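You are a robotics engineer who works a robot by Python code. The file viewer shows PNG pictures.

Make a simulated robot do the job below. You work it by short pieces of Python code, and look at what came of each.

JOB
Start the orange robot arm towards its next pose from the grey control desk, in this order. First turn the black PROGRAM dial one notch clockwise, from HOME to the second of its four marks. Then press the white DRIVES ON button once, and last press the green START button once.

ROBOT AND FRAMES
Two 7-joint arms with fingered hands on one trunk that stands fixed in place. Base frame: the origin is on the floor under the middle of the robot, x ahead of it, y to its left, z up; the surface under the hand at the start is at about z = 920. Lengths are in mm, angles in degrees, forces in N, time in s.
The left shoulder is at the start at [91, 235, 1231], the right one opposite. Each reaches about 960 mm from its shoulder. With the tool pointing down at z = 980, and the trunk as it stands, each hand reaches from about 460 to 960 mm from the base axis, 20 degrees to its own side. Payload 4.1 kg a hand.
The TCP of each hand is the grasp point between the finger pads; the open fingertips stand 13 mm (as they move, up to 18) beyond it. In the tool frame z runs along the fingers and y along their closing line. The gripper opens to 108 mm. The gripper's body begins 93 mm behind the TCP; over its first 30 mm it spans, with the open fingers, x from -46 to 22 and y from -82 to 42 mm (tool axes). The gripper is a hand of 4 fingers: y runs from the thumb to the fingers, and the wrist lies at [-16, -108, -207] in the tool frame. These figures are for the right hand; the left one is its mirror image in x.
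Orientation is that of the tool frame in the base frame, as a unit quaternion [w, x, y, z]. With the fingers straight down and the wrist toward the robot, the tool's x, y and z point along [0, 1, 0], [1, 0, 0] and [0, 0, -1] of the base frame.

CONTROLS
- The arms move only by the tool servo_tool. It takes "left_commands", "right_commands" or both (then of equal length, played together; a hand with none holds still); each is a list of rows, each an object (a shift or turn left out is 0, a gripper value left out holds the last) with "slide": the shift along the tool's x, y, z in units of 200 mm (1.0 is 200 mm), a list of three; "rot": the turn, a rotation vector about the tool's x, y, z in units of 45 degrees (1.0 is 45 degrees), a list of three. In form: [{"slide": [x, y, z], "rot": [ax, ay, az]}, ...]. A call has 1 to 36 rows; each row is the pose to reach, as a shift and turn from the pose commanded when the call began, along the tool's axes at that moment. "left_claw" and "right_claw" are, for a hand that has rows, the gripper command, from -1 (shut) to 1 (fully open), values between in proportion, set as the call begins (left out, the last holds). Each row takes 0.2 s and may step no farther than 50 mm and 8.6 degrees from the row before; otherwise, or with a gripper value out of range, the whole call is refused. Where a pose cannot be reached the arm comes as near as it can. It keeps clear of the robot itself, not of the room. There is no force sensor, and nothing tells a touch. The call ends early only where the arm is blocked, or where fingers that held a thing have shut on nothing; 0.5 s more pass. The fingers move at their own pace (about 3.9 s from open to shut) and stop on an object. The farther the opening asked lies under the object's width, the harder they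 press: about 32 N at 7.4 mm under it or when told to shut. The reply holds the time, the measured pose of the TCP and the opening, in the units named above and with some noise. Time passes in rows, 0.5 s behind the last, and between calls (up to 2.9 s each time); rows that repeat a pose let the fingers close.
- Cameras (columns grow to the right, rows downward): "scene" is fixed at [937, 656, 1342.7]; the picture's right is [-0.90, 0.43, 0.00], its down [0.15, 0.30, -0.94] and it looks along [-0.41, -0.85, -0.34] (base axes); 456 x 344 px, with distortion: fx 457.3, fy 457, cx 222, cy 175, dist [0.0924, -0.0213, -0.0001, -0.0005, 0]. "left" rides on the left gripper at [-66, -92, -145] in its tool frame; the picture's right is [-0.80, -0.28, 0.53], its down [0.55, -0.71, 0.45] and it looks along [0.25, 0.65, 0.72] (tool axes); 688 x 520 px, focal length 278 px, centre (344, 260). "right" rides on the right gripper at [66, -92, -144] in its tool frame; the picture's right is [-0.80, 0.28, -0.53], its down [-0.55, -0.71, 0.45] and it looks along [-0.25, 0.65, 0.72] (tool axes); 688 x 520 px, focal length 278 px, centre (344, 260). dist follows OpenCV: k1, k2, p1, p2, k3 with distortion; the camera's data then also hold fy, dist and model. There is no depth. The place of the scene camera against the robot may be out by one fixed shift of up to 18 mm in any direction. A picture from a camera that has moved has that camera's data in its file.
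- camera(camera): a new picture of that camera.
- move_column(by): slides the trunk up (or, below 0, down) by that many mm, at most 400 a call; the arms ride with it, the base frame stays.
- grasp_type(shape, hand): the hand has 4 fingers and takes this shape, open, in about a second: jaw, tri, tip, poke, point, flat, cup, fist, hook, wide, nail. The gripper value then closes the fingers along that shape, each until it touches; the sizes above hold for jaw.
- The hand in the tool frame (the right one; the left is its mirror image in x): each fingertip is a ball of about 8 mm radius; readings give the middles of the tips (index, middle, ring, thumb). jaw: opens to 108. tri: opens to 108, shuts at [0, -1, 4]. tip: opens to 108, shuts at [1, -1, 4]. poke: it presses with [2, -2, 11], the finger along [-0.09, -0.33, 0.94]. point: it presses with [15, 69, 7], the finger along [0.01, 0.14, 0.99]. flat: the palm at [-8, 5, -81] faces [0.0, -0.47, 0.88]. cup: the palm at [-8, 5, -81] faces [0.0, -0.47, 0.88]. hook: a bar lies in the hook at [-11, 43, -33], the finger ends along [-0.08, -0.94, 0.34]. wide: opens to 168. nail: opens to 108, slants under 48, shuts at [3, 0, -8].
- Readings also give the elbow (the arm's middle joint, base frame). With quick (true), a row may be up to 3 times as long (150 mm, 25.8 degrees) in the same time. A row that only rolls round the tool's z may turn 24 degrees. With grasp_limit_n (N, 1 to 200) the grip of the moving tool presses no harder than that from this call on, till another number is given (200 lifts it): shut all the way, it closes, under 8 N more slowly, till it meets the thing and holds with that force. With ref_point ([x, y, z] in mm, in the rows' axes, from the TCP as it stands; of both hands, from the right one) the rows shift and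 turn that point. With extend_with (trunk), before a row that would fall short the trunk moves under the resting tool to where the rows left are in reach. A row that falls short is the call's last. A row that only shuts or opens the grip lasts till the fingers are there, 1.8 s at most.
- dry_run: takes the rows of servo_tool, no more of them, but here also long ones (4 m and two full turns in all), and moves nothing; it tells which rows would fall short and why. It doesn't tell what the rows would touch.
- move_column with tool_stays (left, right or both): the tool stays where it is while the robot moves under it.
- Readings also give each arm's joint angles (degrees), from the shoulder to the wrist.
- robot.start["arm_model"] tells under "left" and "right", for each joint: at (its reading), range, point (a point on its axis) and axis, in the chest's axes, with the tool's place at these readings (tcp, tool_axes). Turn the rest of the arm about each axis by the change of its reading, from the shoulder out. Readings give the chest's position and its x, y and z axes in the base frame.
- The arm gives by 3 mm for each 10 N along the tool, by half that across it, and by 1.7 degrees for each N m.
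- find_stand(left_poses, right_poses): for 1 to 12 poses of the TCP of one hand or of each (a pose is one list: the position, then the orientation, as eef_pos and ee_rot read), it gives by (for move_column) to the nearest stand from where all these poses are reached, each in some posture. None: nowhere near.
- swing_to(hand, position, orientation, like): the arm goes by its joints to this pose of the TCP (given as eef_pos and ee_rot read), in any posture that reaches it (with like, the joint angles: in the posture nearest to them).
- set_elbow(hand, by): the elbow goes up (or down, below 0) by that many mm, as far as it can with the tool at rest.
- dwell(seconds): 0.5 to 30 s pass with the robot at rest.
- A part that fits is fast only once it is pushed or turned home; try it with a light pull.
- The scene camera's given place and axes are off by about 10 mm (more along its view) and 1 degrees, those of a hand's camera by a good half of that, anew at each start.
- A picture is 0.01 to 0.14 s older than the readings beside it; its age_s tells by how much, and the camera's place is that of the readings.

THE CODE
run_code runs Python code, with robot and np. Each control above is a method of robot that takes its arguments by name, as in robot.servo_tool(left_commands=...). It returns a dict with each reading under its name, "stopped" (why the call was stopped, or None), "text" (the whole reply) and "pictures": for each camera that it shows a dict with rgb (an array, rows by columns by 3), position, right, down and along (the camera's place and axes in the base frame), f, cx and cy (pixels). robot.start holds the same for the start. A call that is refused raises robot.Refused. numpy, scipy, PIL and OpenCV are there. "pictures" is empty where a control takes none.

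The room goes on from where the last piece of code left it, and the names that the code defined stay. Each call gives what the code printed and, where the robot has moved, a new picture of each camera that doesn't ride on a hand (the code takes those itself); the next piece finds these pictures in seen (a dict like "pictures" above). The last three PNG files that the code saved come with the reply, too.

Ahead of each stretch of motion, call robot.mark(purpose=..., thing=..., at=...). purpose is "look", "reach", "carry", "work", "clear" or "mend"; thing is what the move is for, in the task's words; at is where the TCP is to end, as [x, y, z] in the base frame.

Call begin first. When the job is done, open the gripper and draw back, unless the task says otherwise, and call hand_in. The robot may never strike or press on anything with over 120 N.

Request:
begin()

```text
The code runs in /workdir/runs/start0.
t: 0.0
left_eef_pos: [633.7, 282.9, 1238.8]
left_ee_rot: [-0.001, 0.707, 0.707, -0.001]
left_width: 107.5
left_shape: jaw
left_fingertips: [[-9.4, 60.9, 3.6], [10.1, 61.3, 4.7], [27.5, 61.7, 0.2], [6.9, -60.9, 2.5]]
left_joint angles: [72.3, 68.9, -35.5, 117.0, 73.2, -97.7, 57.9]
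left_elbow: [340.6, 525.0, 1265.1]
right_eef_pos: [629.3, -239.3, 1192.1]
right_ee_rot: [-0.001, 0.707, 0.707, -0.001]
right_width: 108.0
right_shape: jaw
right_fingertips: [[8.3, 61.7, 4.4], [-9.9, 61.5, 4.5], [-27.9, 62.1, 0.0], [-6.3, -60.8, 2.5]]
right_joint angles: [68.5, 63.0, -36.5, 121.9, 66.7, -99.5, 64.0]
right_elbow: [360.8, -506.8, 1232.3]
trunk travel left (down, up): [-723.0, 217.0]
chest position: [4.8, 0.7, 1216.5]
chest axes: [[1.0, -0.0002, -0.0042], [0.0002, 1.0, -0.0001], [0.0042, 0.0001, 1.0]]
at 0 s; pictures: scene
```

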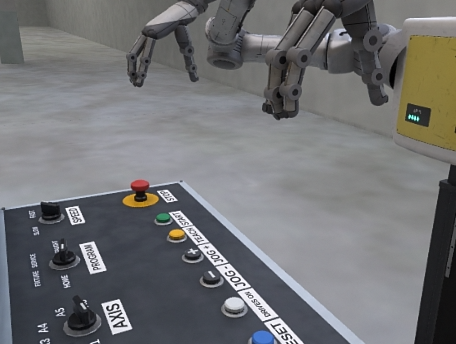

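```python
import numpy as np, cv2, json
from PIL import Image
print(robot.start.keys())
for k,v in robot.start.items():
    if k not in ('pictures','text'): print(k, v)
P={}
for c in ['scene','left','right']:
    r=robot.camera(camera=c)
    p=r['pictures'][c]; P[c]=p
    print(c,{k:v for k,v in p.items() if k!='rgb'})
    im=Image.fromarray(p['rgb'])
    s=3 if c=='scene' else 2
    im.resize((im.width*s,im.height*s),Image.LANCZOS).save(f'{c}0.png')
```

```text
dict_keys(['stopped', 'text', 't', 'left_eef_pos', 'left_ee_rot', 'left_width', 'left_shape', 'left_fingertips', 'left_joint angles', 'left_elbow', 'right_eef_pos', 'right_ee_rot', 'right_width', 'right_shape', 'right_fingertips', 'right_joint angles', 'right_elbow', 'trunk travel left (down, up)', 'chest position', 'chest axes', 'pictures', 'arm_model'])
stopped None
t 0.0
left_eef_pos [633.7, 282.9, 1238.8]
left_ee_rot [-0.001, 0.707, 0.707, -0.001]
left_width 107.5
left_shape jaw
left_fingertips [[-9.4, 60.9, 3.6], [10.1, 61.3, 4.7], [27.5, 61.7, 0.2], [6.9, -60.9, 2.5]]
left_joint angles [72.3, 68.9, -35.5, 117.0, 73.2, -97.7, 57.9]
left_elbow [340.6, 525.0, 1265.1]
right_eef_pos [629.3, -239.3, 1192.1]
right_ee_rot [-0.001, 0.707, 0.707, -0.001]
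right_width 108.0
right_shape jaw
right_fingertips [[8.3, 61.7, 4.4], [-9.9, 61.5, 4.5], [-27.9, 62.1, 0.0], [-6.3, -60.8, 2.5]]
right_joint angles [68.5, 63.0, -36.5, 121.9, 66.7, -99.5, 64.0]
right_elbow [360.8, -506.8, 1232.3]
trunk travel left (down, up) [-723.0, 217.0]
chest position [4.8, 0.7, 1216.5]
chest axes [[1.0, -0.0002, -0.0042], [0.0002, 1.0, -0.0001], [0.0042, 0.0001, 1.0]]
arm_model {'left': {'at': [72.3, 68.85, -35.46, 116.97, 73.19, -97.67, 57.88], 'range': [[-66.0, 170.0], [-23.0, 147.0], [-147.0, 147.0], [2.0, 144.0], [-164.0, 164.0], [-115.0, 115.0], [-172.0, 172.0]], 'point': [[64.9, 165.5, 0.6], [85.5, 234.6, 15.2], [153.4, 327.1, 21.4], [333.1, 526.1, 51.9], [395.0, 452.4, 105.6], [514.6, 298.6, 234.8], [548.0, 298.6, 191.1]], 'axis': [[0.0012, -0.9553, -0.2957], [0.3002, -0.2817, 0.9113], [-0.5907, -0.8051, -0.0543], [0.4359, -0.2618, -0.8611], [-0.3373, 0.8395, -0.426], [-0.6727, -0.5315, -0.5148], [-0.6077, -0.0001, 0.7942]], 'slides': [False, False, False, False, False, False, False], 'tcp': [624.4, 282.4, 28.7], 'tool_axes': [[0.0001, 1.0, 0.0002], [1.0, -0.0001, 0.0073], [0.0073, 0.0002, -1.0]]}, 'right': {'at': [68.47, 62.99, -36.54, 121.92, 66.72, -99.5, 64.02], 'range': [[-66.0, 170.0], [-23.0, 147.0], [-147.0, 147.0], [2.0, 144.0], [-164.0, 164.0], [-115.0, 115.0], [-172.0, 172.0]], 'point': [[64.9, -165.8, 0.6], [85.0, -235.4, 13.8], [159.5, -322.7, 10.3], [355.2, -508.5, 16.3], [409.7, -425.7, 64.5], [510.7, -255.2, 188.4], [544.1, -255.2, 144.7]], 'axis': [[-0.0012, -0.9554, 0.2954], [-0.3633, -0.2748, -0.8903], [0.6487, -0.7605, -0.03], [-0.3211, -0.3092, 0.8952], [0.2427, 0.8868, 0.3933], [0.714, -0.4378, 0.5465], [0.6077, -0.0002, -0.7942]], 'slides': [False, False, False, False, False, False, False], 'tcp': [620.4, -239.0, -17.7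], 'tool_axes': [[-0.0002, 1.0, -0.0004], [1.0, 0.0002, 0.0074], [0.0074, -0.0004, -1.0]]}}
scene {'position': array([ 937. ,  656. , 1342.7]), 'right': array([-0.9021,  0.4315,  0.    ]), 'down': array([ 0.1456,  0.3044, -0.9413]), 'along': array([-0.4062, -0.8492, -0.3374]), 'f': 457.3, 'cx': 222.0, 'cy': 175.0, 'fy': 457.0, 'dist': array([ 0.0924, -0.0213, -0.0001, -0.0005,  0.    ]), 'model': 'radial', 'age_s': 0.086}
left {'position': array([ 544.1,  217.3, 1382.6]), 'right': array([-0.2833, -0.7984, -0.5313]), 'down': array([-0.7067,  0.5483, -0.4471]), 'along': array([ 0.6482,  0.2488, -0.7197]), 'f': 278.0, 'cx': 344.0, 'cy': 260.0, 'age_s': 0.074}
right {'position': array([ 538.7, -173.3, 1338.1]), 'right': array([ 0.2842, -0.7981,  0.5312]), 'down': array([-0.7051, -0.5494, -0.4483]), 'along': array([ 0.6498, -0.2471, -0.7189]), 'f': 278.0, 'cx': 344.0, 'cy': 260.0, 'age_s': 0.078}
at 0 s; pictures: scene0.png, left0.png, right0.png
```

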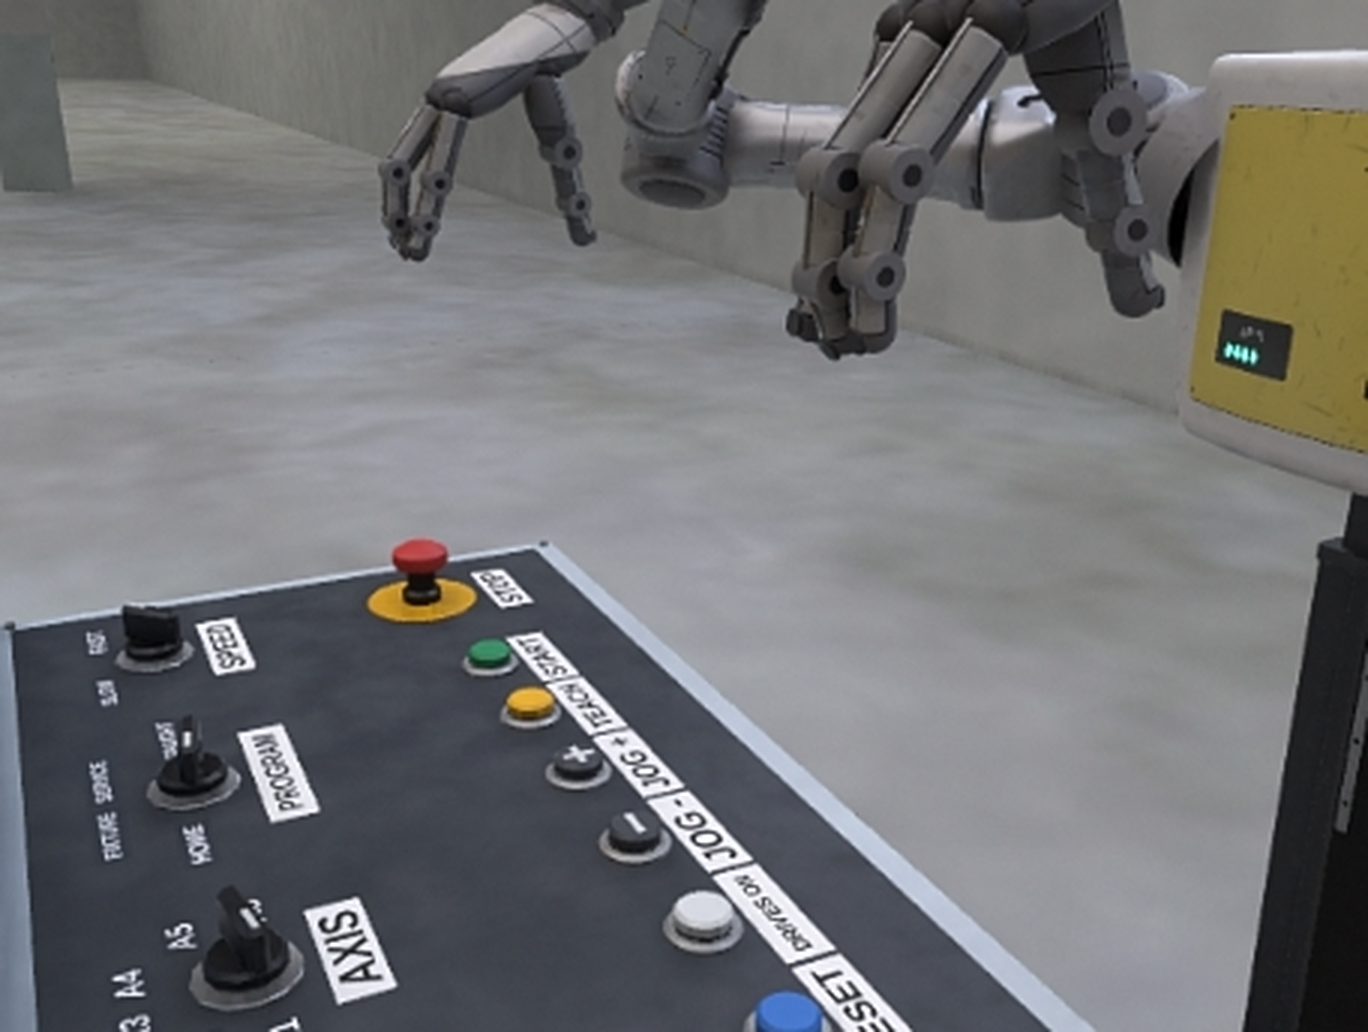

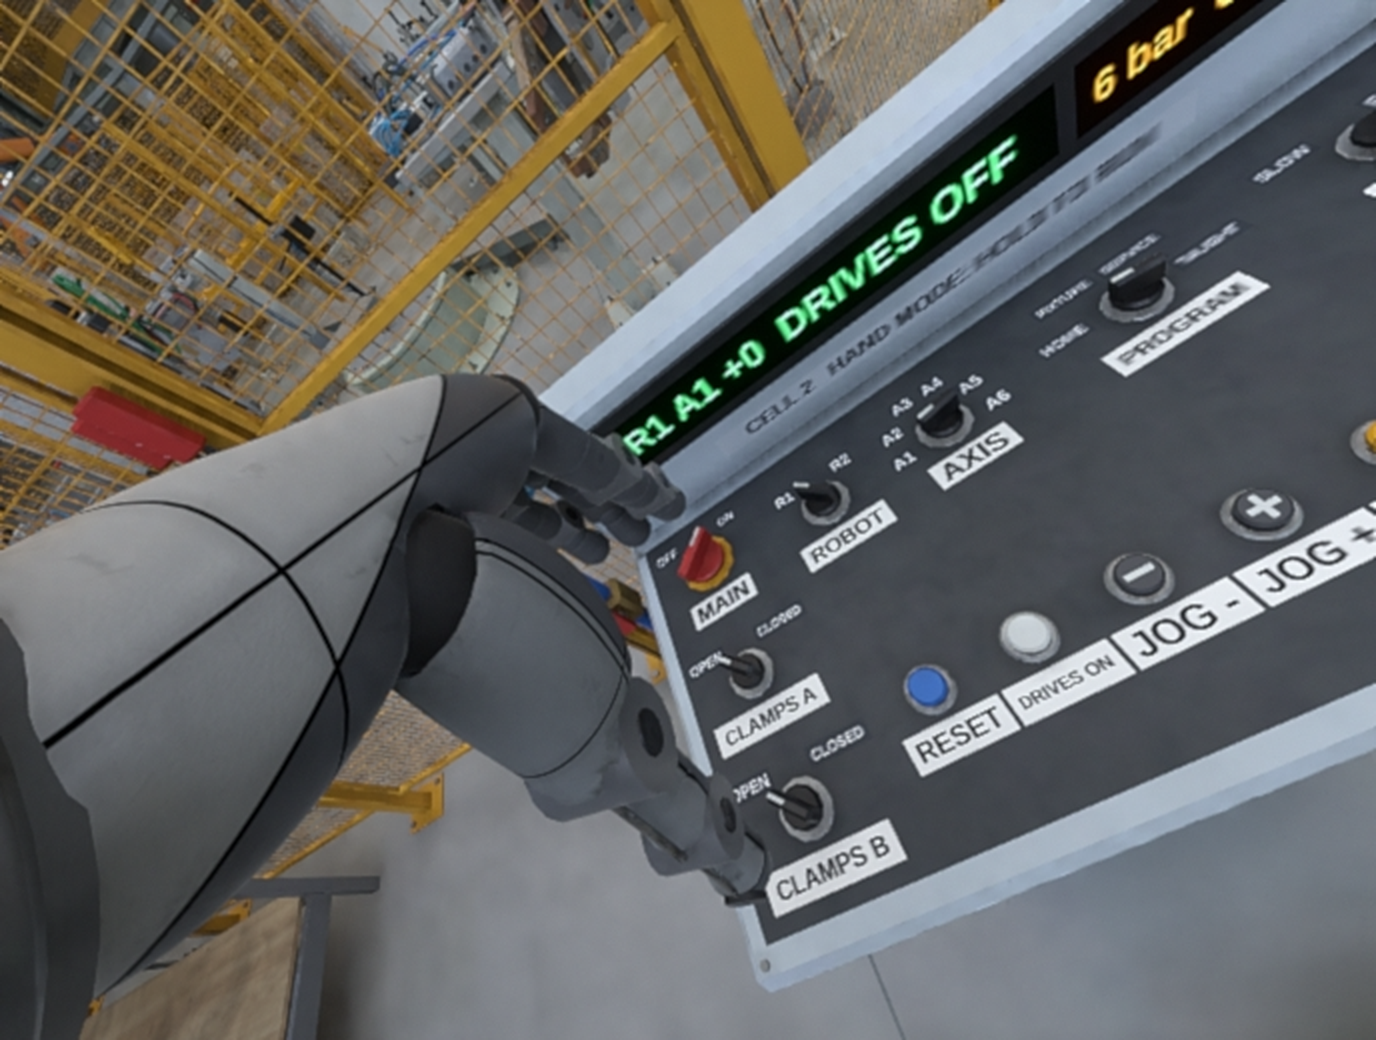

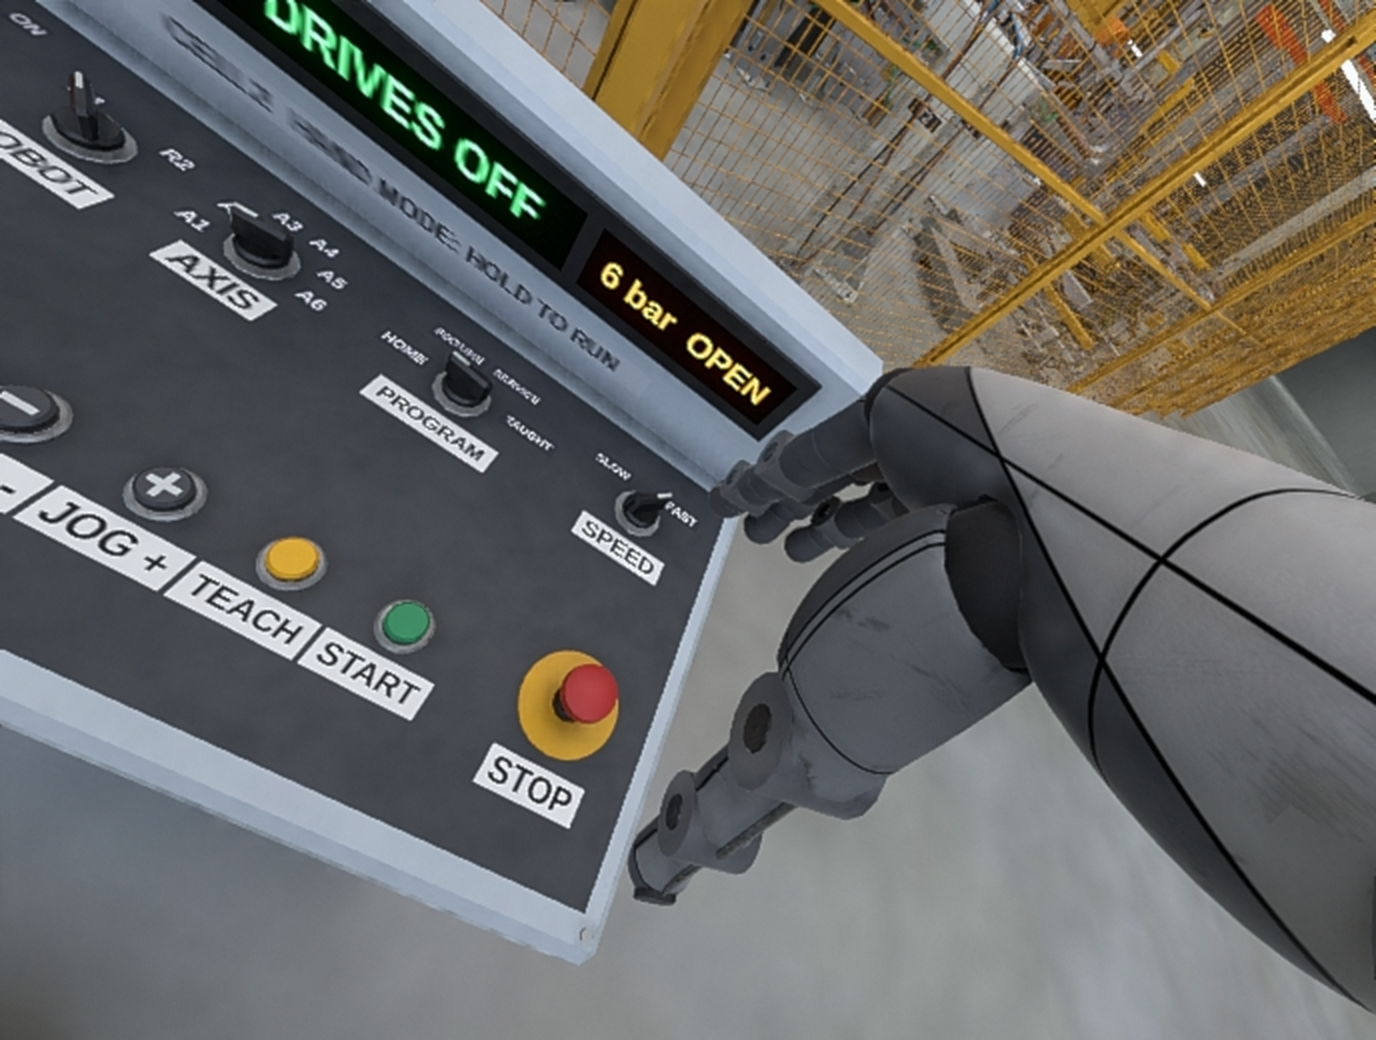

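```python
def avgpic(c,n=6):
    ps=[robot.camera(camera=c)['pictures'][c] for _ in range(n)]
    p=dict(ps[-1]); p['rgb']=np.mean([q['rgb'].astype(float) for q in ps],0).round().astype(np.uint8)
    for k in ['position','right','down','along']:
        p[k]=np.mean([q[k] for q in ps],0)
    return p
for c in P: 
    P[c]=avgpic(c); print(c,{k:v for k,v in P[c].items() if k!='rgb'})
from PIL import ImageDraw
def crop(p,x0,y0,x1,y1,s,name=None,grid=10,pts=None):
    im=Image.fromarray(p['rgb']).crop((x0,y0,x1,y1)).resize(((x1-x0)*s,(y1-y0)*s),Image.BICUBIC)
    d=ImageDraw.Draw(im)
    if grid:
        for x in range((x0//grid+1)*grid,x1,grid):
            X=(x-x0+0.5)*s; d.line([(X,0),(X,8)],fill=(255,255,0)); d.text((X-8,9),str(x),fill=(255,255,0))
        for y in range((y0//grid+1)*grid,y1,grid):
            Y=(y-y0+0.5)*s; d.line([(0,Y),(8,Y)],fill=(255,255,0)); d.text((10,Y-5),str(y),fill=(255,255,0))
        for x in range((x0//grid+1)*grid,x1,grid):
            for y in range((y0//grid+1)*grid,y1,grid):
                X=(x-x0+0.5)*s;Y=(y-y0+0.5)*s; d.rectangle([X-.5,Y-.5,X+.5,Y+.5],fill=(255,255,0))
    if pts is not None:
        for q in pts:
            X=(q[0]-x0+0.5)*s;Y=(q[1]-y0+0.5)*s; d.ellipse([X-1.5,Y-1.5,X+1.5,Y+1.5],fill=(255,0,0))
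    if name: im.save(name)
    return im
crop(P['scene'],0,170,300,344,5,'a.png')
crop(P['left'],430,40,688,400,4,'b.png')
crop(P['right'],0,80,370,420,4,'c.png')
```

```text
scene {'position': array([ 937. ,  656. , 1342.7]), 'right': array([-0.9021,  0.4315,  0.    ]), 'down': array([ 0.1456,  0.3044, -0.9413]), 'along': array([-0.4062, -0.8492, -0.3374]), 'f': 457.3, 'cx': 222.0, 'cy': 175.0, 'fy': 457.0, 'dist': array([ 0.0924, -0.0213, -0.0001, -0.0005,  0.    ]), 'model': 'radial', 'age_s': 0.086}
left {'position': array([ 544.1,  217.3, 1382.6]), 'right': array([-0.2833, -0.7984, -0.5313]), 'down': array([-0.7067,  0.5483, -0.4471]), 'along': array([ 0.6482,  0.2488, -0.7197]), 'f': 278.0, 'cx': 344.0, 'cy': 260.0, 'age_s': 0.074}
right {'position': array([ 538.7, -173.3, 1338.1]), 'right': array([ 0.2842, -0.7981,  0.5312]), 'down': array([-0.7051, -0.5494, -0.4483]), 'along': array([ 0.6498, -0.2471, -0.7189]), 'f': 278.0, 'cx': 344.0, 'cy': 260.0, 'age_s': 0.078}
at 0 s; pictures: a.png, b.png, c.png
```

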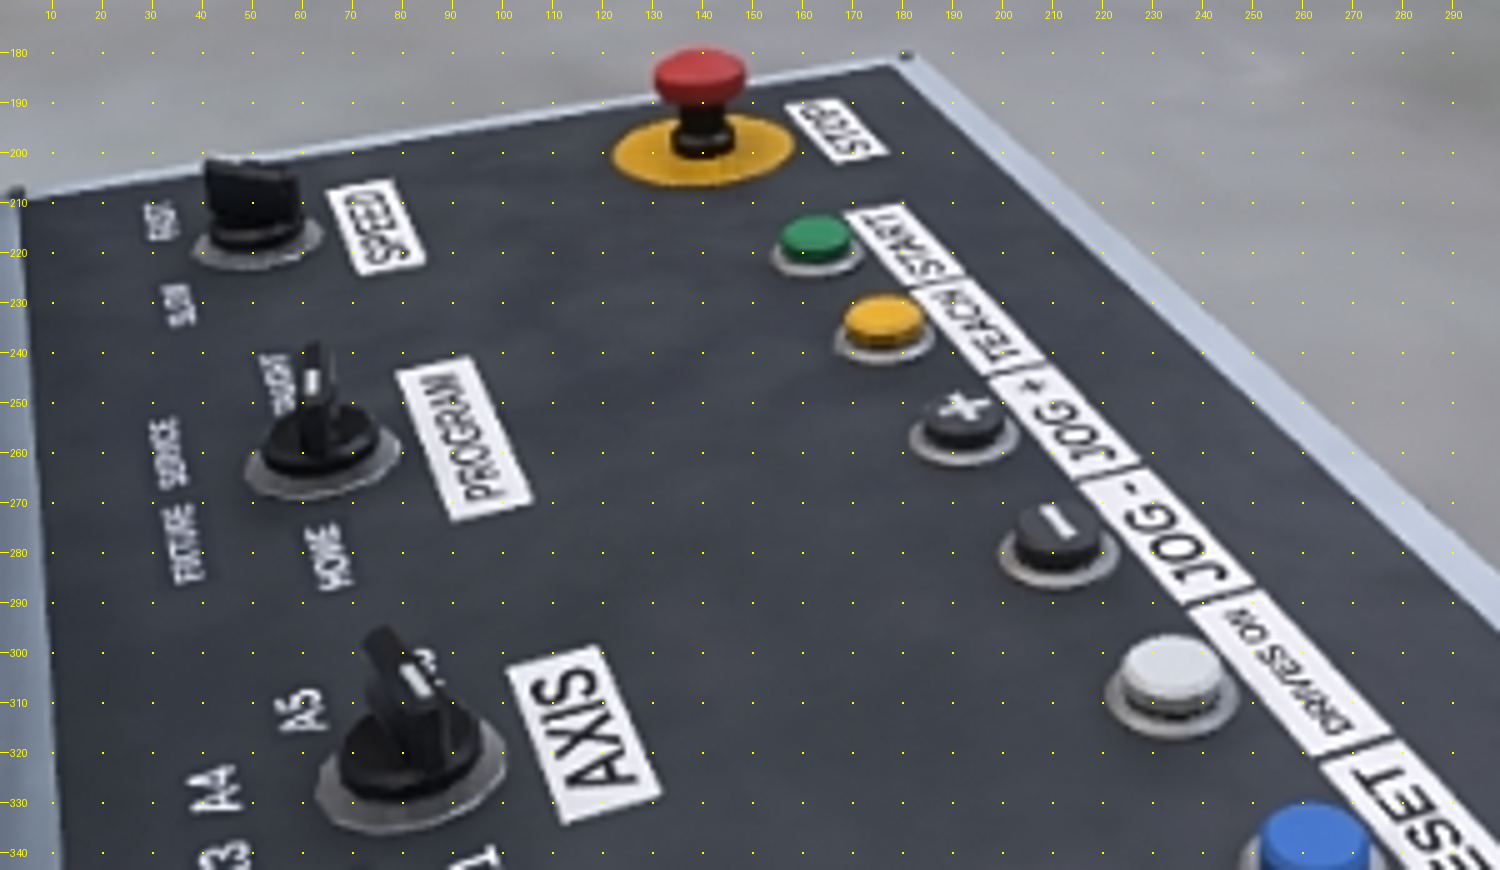

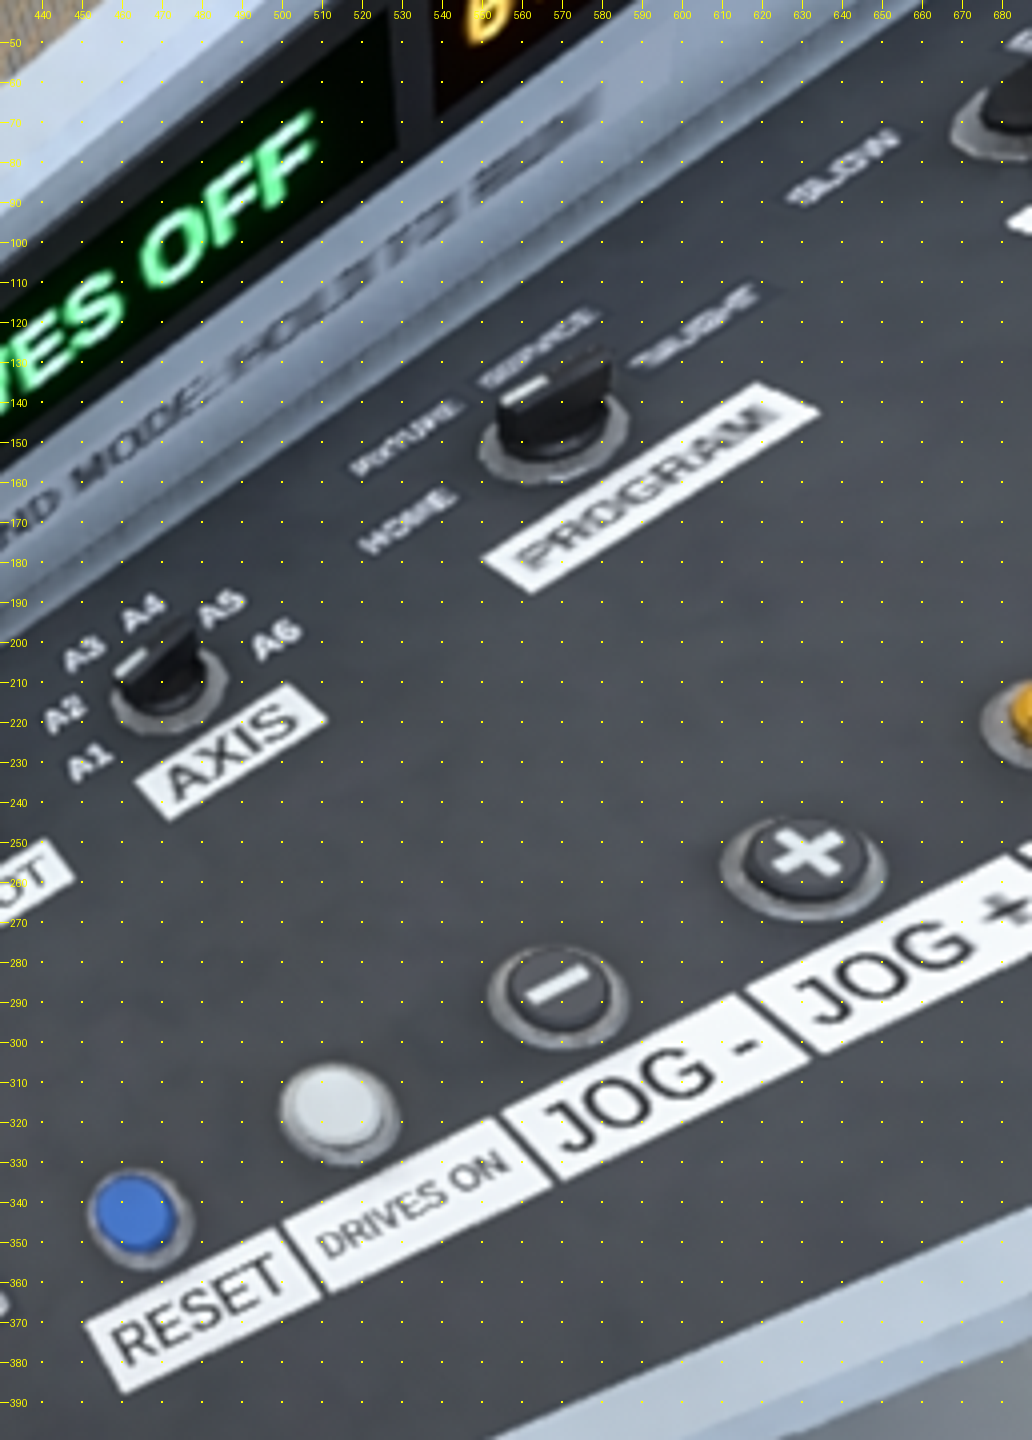

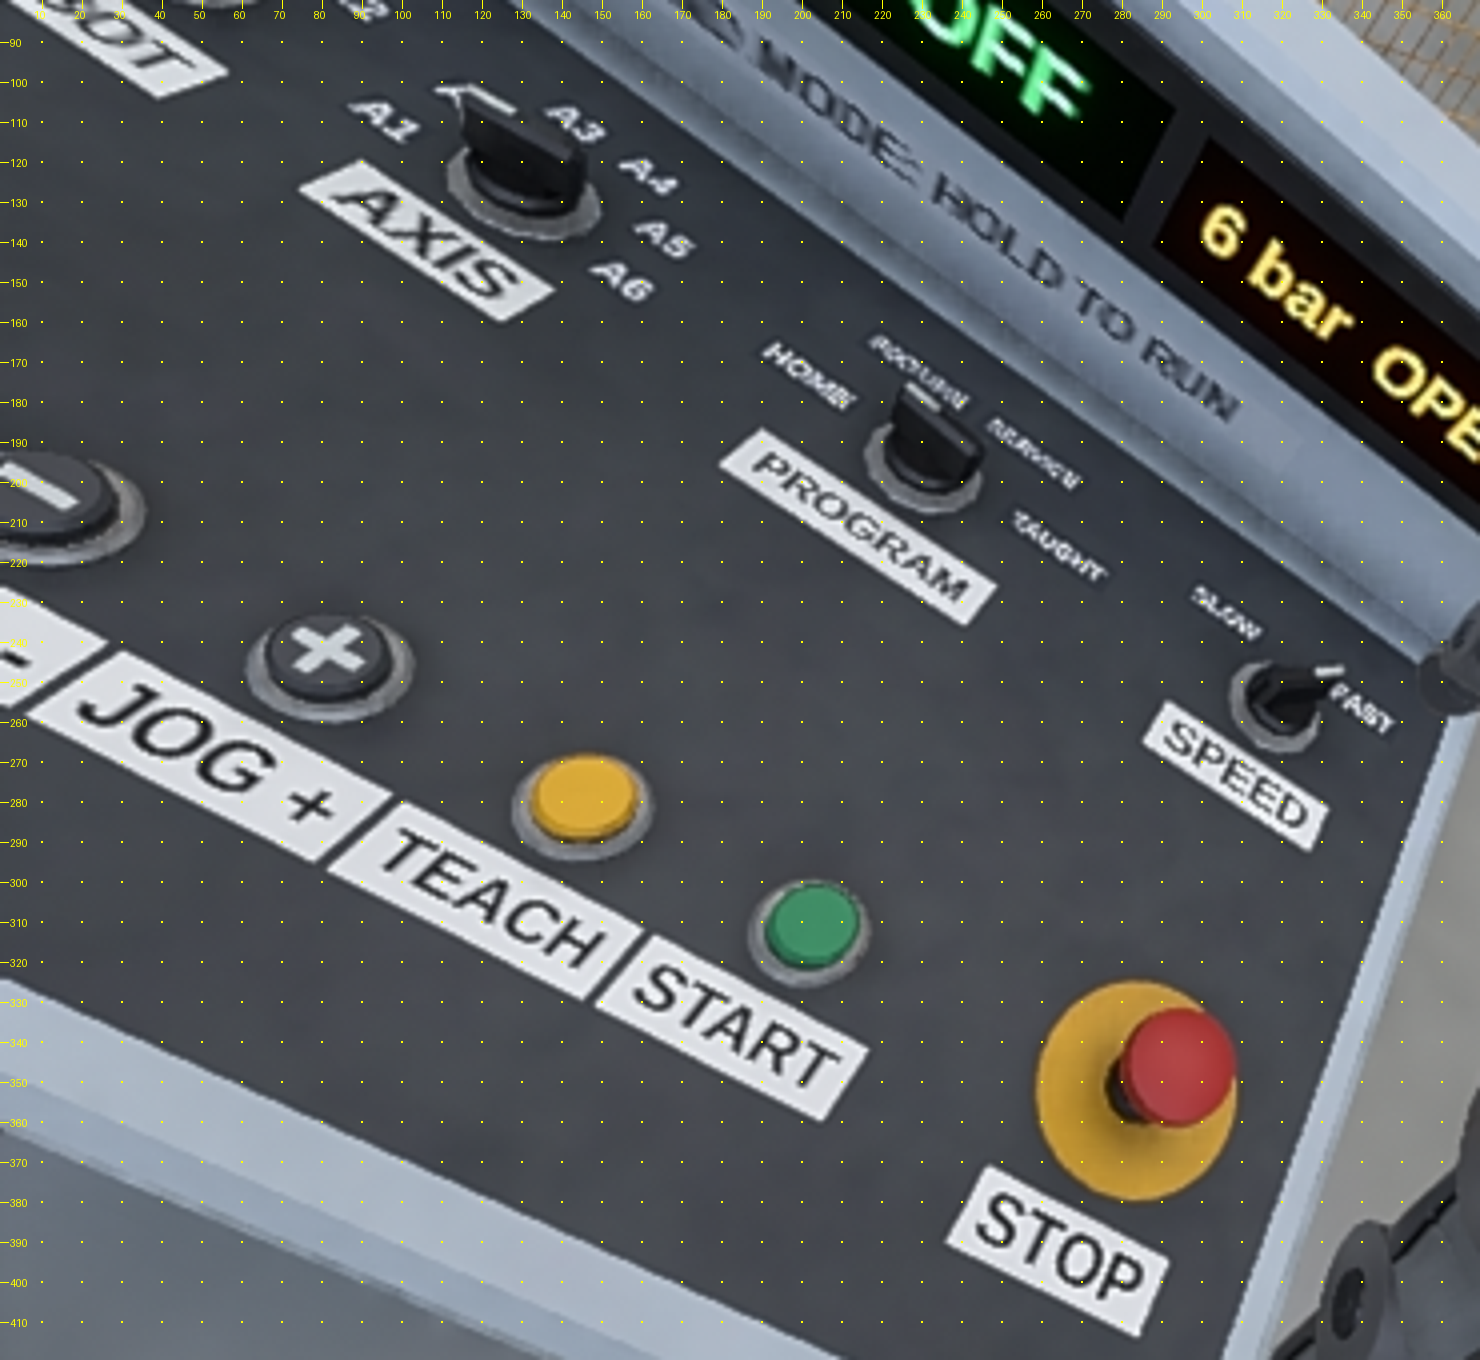

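```python
from scipy.spatial.transform import Rotation as Rot
from scipy.optimize import least_squares
def cv(d,x0,y0,s): return {k:np.array([x0+v[0]/s-.5,y0+v[1]/s-.5]) for k,v in d.items()}
obs={}
obs['scene']=cv(dict(pTL=(453,521),pTR=(395,371),pBR=(468,356),pBL=(534,503),aTL=(563,825),aTR=(505,667),aBR=(597,645),aBL=(662,793),
 sTL=(360,276),sTR=(326,190),sBR=(391,179),sBL=(427,263),oTL=(835,165),oTR=(784,104),oBR=(837,98),oBL=(889,154),plus=(965,406),minus=(1058,521),
 green=(815,233),yellow=(883,314),white=(1171,661),blue=(1314,835),tTR=(843,211),tBR=(900,204),mark=(312,382),
 dTL=(1317,755),dTR=(1189,611),dBR=(1256,590),dBL=(1392,734)),0,170,5)
obs['left']=cv(dict(pTL=(481,560),pTR=(757,381),pBR=(822,412),pBL=(531,594),aTL=(134,782),aTR=(289,683),aBR=(329,720),aBL=(170,822),plus=(807,852),minus=(557,985),white=(336,1103),blue=(134,1213),
 jTL=(745,988),jTR=(1007,853),jBL=(823,1055),mark=(525,391),dTL=(282,1222),dTR=(495,1116),dBR=(554,1184),dBL=(330,1294)),430,40,4)
obs['right']=cv(dict(pTL=(762,428),pTR=(998,587),pBR=(967,626),pBL=(718,464),aTL=(362,160),aTR=(556,290),aBR=(502,322),aBL=(297,189),
 sTL=(1165,700),sTR=(1330,810),sBR=(1311,852),sBL=(1142,740),oTL=(988,1164),oTR=(1170,1260),oBR=(1139,1337),oBL=(944,1241),plus=(327,648),yellow=(585,794),green=(814,923),tTR=(870,1049),tBR=(822,1122),
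 jTL=(122,651),jTR=(393,795),jBL=(26,714),mark=(923,397)),0,80,4)
def camR(p):
    M=np.array([p['right'],p['down'],p['along']]).T
    u,s,vt=np.linalg.svd(M); return u@vt
def proj(p,X,d=np.zeros(6)):
    R0=camR(p); R=R0@Rot.from_rotvec(np.radians(d[3:])).as_matrix(); c=p['position']+R0@d[:3]
    q=(np.atleast_2d(X)-c)@R; x=q[:,0]/q[:,2]; y=q[:,1]/q[:,2]
    if 'dist' in p and p['dist'] is not None:
        k1,k2,p1,p2,k3=p['dist']; r2=x*x+y*y; g=1+k1*r2+k2*r2*r2
        x,y=x*g+2*p1*x*y+p2*(r2+2*x*x), y*g+p1*(r2+2*y*y)+2*p2*x*y
    return np.stack([p['cx']+p['f']*x,p['cy']+p.get('fy',p['f'])*y],1)
def ray(p,uv,d=np.zeros(6)):
    R0=camR(p); R=R0@Rot.from_rotvec(np.radians(d[3:])).as_matrix(); c=p['position']+R0@d[:3]
    K=np.array([[p['f'],0,p['cx']],[0,p.get('fy',p['f']),p['cy']],[0,0,1]])
    n=cv2.undistortPoints(np.array([[uv]],float),K,np.array(p['dist']) if 'dist' in p else None)[0,0]
    v=R@np.array([n[0],n[1],1]); return c,v/np.linalg.norm(v)
def tri(rs):
    A=sum(np.eye(3)-np.outer(v,v) for c,v in rs); b=sum((np.eye(3)-np.outer(v,v))@c for c,v in rs)
    X=np.linalg.solve(A,b); return X,[np.linalg.norm(np.cross(X-c,v)) for c,v in rs]
names=sorted({k for o in obs.values() for k in o})
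X0={}
for n in names:
    X0[n],e=tri([ray(P[c],obs[c][n]) for c in obs if n in obs[c]]); print(n,X0[n].round(1),np.round(e,1))
cams=['scene','left','right']
def res(z):
    D=z[:18].reshape(3,6); X=dict(zip(names,z[18:].reshape(-1,3))); r=[]
    for i,c in enumerate(cams):
        ks=list(obs[c]); r+=list(((proj(P[c],np.array([X[k] for k in ks]),D[i])-np.array([obs[c][k] for k in ks]))/0.4).ravel())
        sg=np.array([9,9,12,.6,.6,.6]) if c=='scene' else np.array([3,3,4,.35,.35,.35])
        r+=list(D[i]/sg)
    return np.array(r)
s=least_squares(res,np.r_[np.zeros(18),np.array([X0[n] for n in names]).ravel()],loss='soft_l1')
D=dict(zip(cams,s.x[:18].reshape(3,6))); X=dict(zip(names,s.x[18:].reshape(-1,3)))
print(D, np.sqrt(np.mean(s.fun**2)))
pl=np.array([X[n] for n in names if n[1:] in('TL','TR','BL','BR')]); c0=pl.mean(0); n0=np.linalg.svd(pl-c0)[2][2]; n0*=np.sign(n0[2])
print(c0,n0,np.degrees(np.arccos(n0[2])))
for n in names: print(n,X[n].round(1),round((X[n]-c0)@n0,1))
```

```text
aBL [818.4 140.8 934. ] [7.4 9.2 1.9]
aBR [818.8  67.2 934.2] [7.2 8.4 1.3]
aTL [845.3 141.4 933.8] [7.1 8.9 2. ]
aTR [845.1  67.  934.4] [7.7 8.7 1.1]
blue [676.1 242.2 947.4] [5.5 5.5]
dBL [627.7 202.7 936. ] [5.1 5.1]
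dBR [628.7 127.2 936.9] [5.8 5.8]
dTL [652.9 202.4 937.1] [4.2 4.2]
dTR [653.2 127.1 936.6] [4.8 4.8]
green [ 678.8 -153.6  951.9] [3.6 3.6]
jBL [629.1  46.5 926.2] [3.1 3.1]
jTL [655.   46.3 926.7] [2.7 2.7]
jTR [655.1 -30.4 927. ] [2.1 2.1]
mark [877.9 -62.5 970.3] [8.9 8.4 1.5]
minus [677.6  87.5 951.2] [6.4 6.4]
oBL [ 615.1 -241.9  941.4] [3.4 3.4]
oBR [ 614.6 -314.   942.5] [3.5 3.5]
oTL [ 640.6 -242.9  940.3] [3.1 3.1]
oTR [ 640.  -314.2  943.3] [4.2 4.2]
pBL [818.8 -18.5 934.3] [7.9 8.2 1. ]
pBR [ 818.8 -128.7  935. ] [8.7 8.  1.5]
pTL [844.8 -18.6 934.6] [7.8 8.4 1.2]
pTR [ 844.8 -128.6  935.2] [8.4 7.3 1.9]
plus [678.    6.3 949.1] [6.2 7.4 2. ]
sBL [ 819.2 -216.5  939.3] [5. 5.]
sBR [ 818.1 -306.9  939.7] [5.7 5.7]
sTL [ 844.6 -216.4  938.8] [5.3 5.3]
sTR [ 844.5 -308.1  938.8] [6. 6.]
tBR [ 629.6 -190.4  940.6] [3. 3.]
tTR [ 654.9 -190.6  942. ] [3.2 3.2]
white [677.2 164.2 949.2] [5.9 5.9]
yellow [679.1 -76.  951.5] [2.8 2.8]
{'scene': array([ 6.6629524 , 14.38724634,  1.39144338, -0.21453397, -0.18291607,
        0.06221959]), 'left': array([-0.36093766, -1.64958632, -1.3487284 ,  0.31711063, -0.25459247,
        0.38765182]), 'right': array([-0.5424561 ,  0.25015295,  0.32604715, -0.23293169,  0.01863258,
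       -0.56438528])} 0.4572649047723331
[732.55685921 -68.81744392 921.87863505] [-7.30639640e-03 -6.17892150e-05  9.99973306e-01] 0.4186443719349132
aBL [821.2 144.  922.5] -0.0
aBR [821.4  69.2 922.4] -0.2
aTL [848.1 144.5 922.5] -0.2
aTR [847.8  68.9 922.9] 0.2
blue [679.4 247.4 934.5] 13.0
dBL [629.8 206.6 921.1] -0.0
dBR [630.  128.6 920.6] -0.5
dTL [655.4 206.5 922.6] 1.3
dTR [655.2 128.5 920.8] -0.5
green [ 679.  -153.6  933.4] 11.9
jBL [629.3  45.5 920.5] -0.6
jTL [655.3  45.5 921.3] -0.1
jTR [655.3 -31.8 922.1] 0.8
mark [880.6 -62.5 959.6] 36.6
minus [679.5  87.8 935.6] 14.1
oBL [ 613.8 -246.6  920.4] -0.6
oBR [ 613.6 -322.4  920.9] -0.1
oTL [ 640.4 -247.2  920. ] -1.2
oTR [ 639.5 -321.8  922.3] 1.2
pBL [821.4 -18.  922.2] -0.3
pBR [ 821.3 -130.2  922.5] -0.0
pTL [847.6 -18.  922.8] 0.1
pTR [ 847.6 -130.   923.1] 0.4
plus [679.2   7.2 935.4] 13.9
sBL [ 821.5 -217.7  922.7] 0.2
sBR [ 820.7 -310.7  922.7] 0.2
sTL [ 847.  -217.4  922.5] -0.2
sTR [ 847.3 -311.5  922.3] -0.4
tBR [ 628.7 -192.5  920.6] -0.5
tTR [ 654.8 -192.4  922.6] 1.3
white [679.7 167.  934.8] 13.3
yellow [679.2 -73.3 933.9] 12.4
at 0 s; pictures: none, as the robot has not moved
```

```python
pn=[n for n in names if n[1:] in('TL','TR','BL','BR')]
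def res2(z):
    r=list(res(z[:-1])); X=dict(zip(names,z[18:-1].reshape(-1,3)))
    r+=[(X[n][2]-z[-1])/0.2 for n in pn]; r.append((z[-1]-921)/4)
    return np.array(r)
s2=least_squares(res2,np.r_[s.x,921],loss='soft_l1')
D=dict(zip(cams,s2.x[:18].reshape(3,6))); X=dict(zip(names,s2.x[18:-1].reshape(-1,3))); Z=s2.x[-1]
print(D,Z)
for n in ['mark','white','green','yellow','blue','plus','minus','pTL','pTR']: print(n,X[n].round(1))
def ortho(p,d,z,xr,yr,s,name=None,grid=10):
    xs=np.arange(xr[1],xr[0],-1/s); ys=np.arange(yr[1],yr[0],-1/s)
    XX,YY=np.meshgrid(xs,ys,indexing='ij')
    uv=proj(p,np.stack([XX.ravel(),YY.ravel(),np.full(XX.size,z)],1),d).astype(np.float32)
    im=cv2.remap(p['rgb'],uv[:,0].reshape(XX.shape),uv[:,1].reshape(XX.shape),cv2.INTER_CUBIC)
    im=(255*(im/255.)**0.7).astype(np.uint8)
    im=Image.fromarray(im); dr=ImageDraw.Draw(im)
    for x in range(int(xr[0])//grid*grid+grid,int(xr[1]),grid):
        dr.text((0,(xr[1]-x)*s-5),str(x),fill=(255,255,0))
        for y in range(int(yr[0])//grid*grid+grid,int(yr[1]),grid):
            dr.point(((yr[1]-y)*s,(xr[1]-x)*s),fill=(255,255,0))
    for y in range(int(yr[0])//grid*grid+grid,int(yr[1]),grid): dr.text(((yr[1]-y)*s-8,0),str(y),fill=(255,255,0))
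    if name: im.save(name)
    return im
ims=[ortho(P[c],D[c],Z,(810,950),(-170,20),4) for c in cams]
W=Image.new('RGB',(ims[0].width*2,ims[0].height*2))
for i,im in enumerate(ims): W.paste(im,((i%2)*im.width,(i//2)*im.height))
W.save('a.png')
ims=[ortho(P[c],D[c],X['mark'][2],(835,915),(-115,-35),6) for c in cams]
W=Image.new('RGB',(ims[0].width*3,ims[0].height))
for i,im in enumerate(ims): W.paste(im,(i*im.width,0))
W.save('b.png')
def gam(p,g=0.55):
    q=dict(p); q['rgb']=(255*(p['rgb']/255.)**g).astype(np.uint8); return q
ims=[crop(gam(P['scene']),35,195,85,275,10),crop(gam(P['left']),543,105,593,185,10),crop(gam(P['right']),205,150,255,230,10)]
W=Image.new('RGB',(ims[0].width*3,ims[0].height))
for i,im in enumerate(ims): W.paste(im,(i*im.width,0))
W.save('c.png')
```

```text
{'scene': array([ 4.55318431, 16.08740726, -0.61203064, -0.0701628 ,  0.02400026,
       -0.29659536]), 'left': array([ 0.21584232, -1.41162126, -1.63535136,  0.16635822, -0.23449501,
        0.43995465]), 'right': array([-0.56190952, -0.24600192, -0.11248698, -0.51579902, -0.07868671,
       -0.58567468])} 920.7814484056655
mark [879.7 -62.7 957.6]
white [678.2 167.1 933.9]
green [ 677.2 -153.6  932.8]
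yellow [677.6 -73.3 933.3]
blue [677.8 247.6 933.6]
plus [677.7   7.4 934.7]
minus [677.9  87.9 934.9]
pTL [846.4 -18.1 920.8]
pTR [ 846.5 -130.2  920.8]
at 0 s; pictures: a.png, b.png, c.png
```

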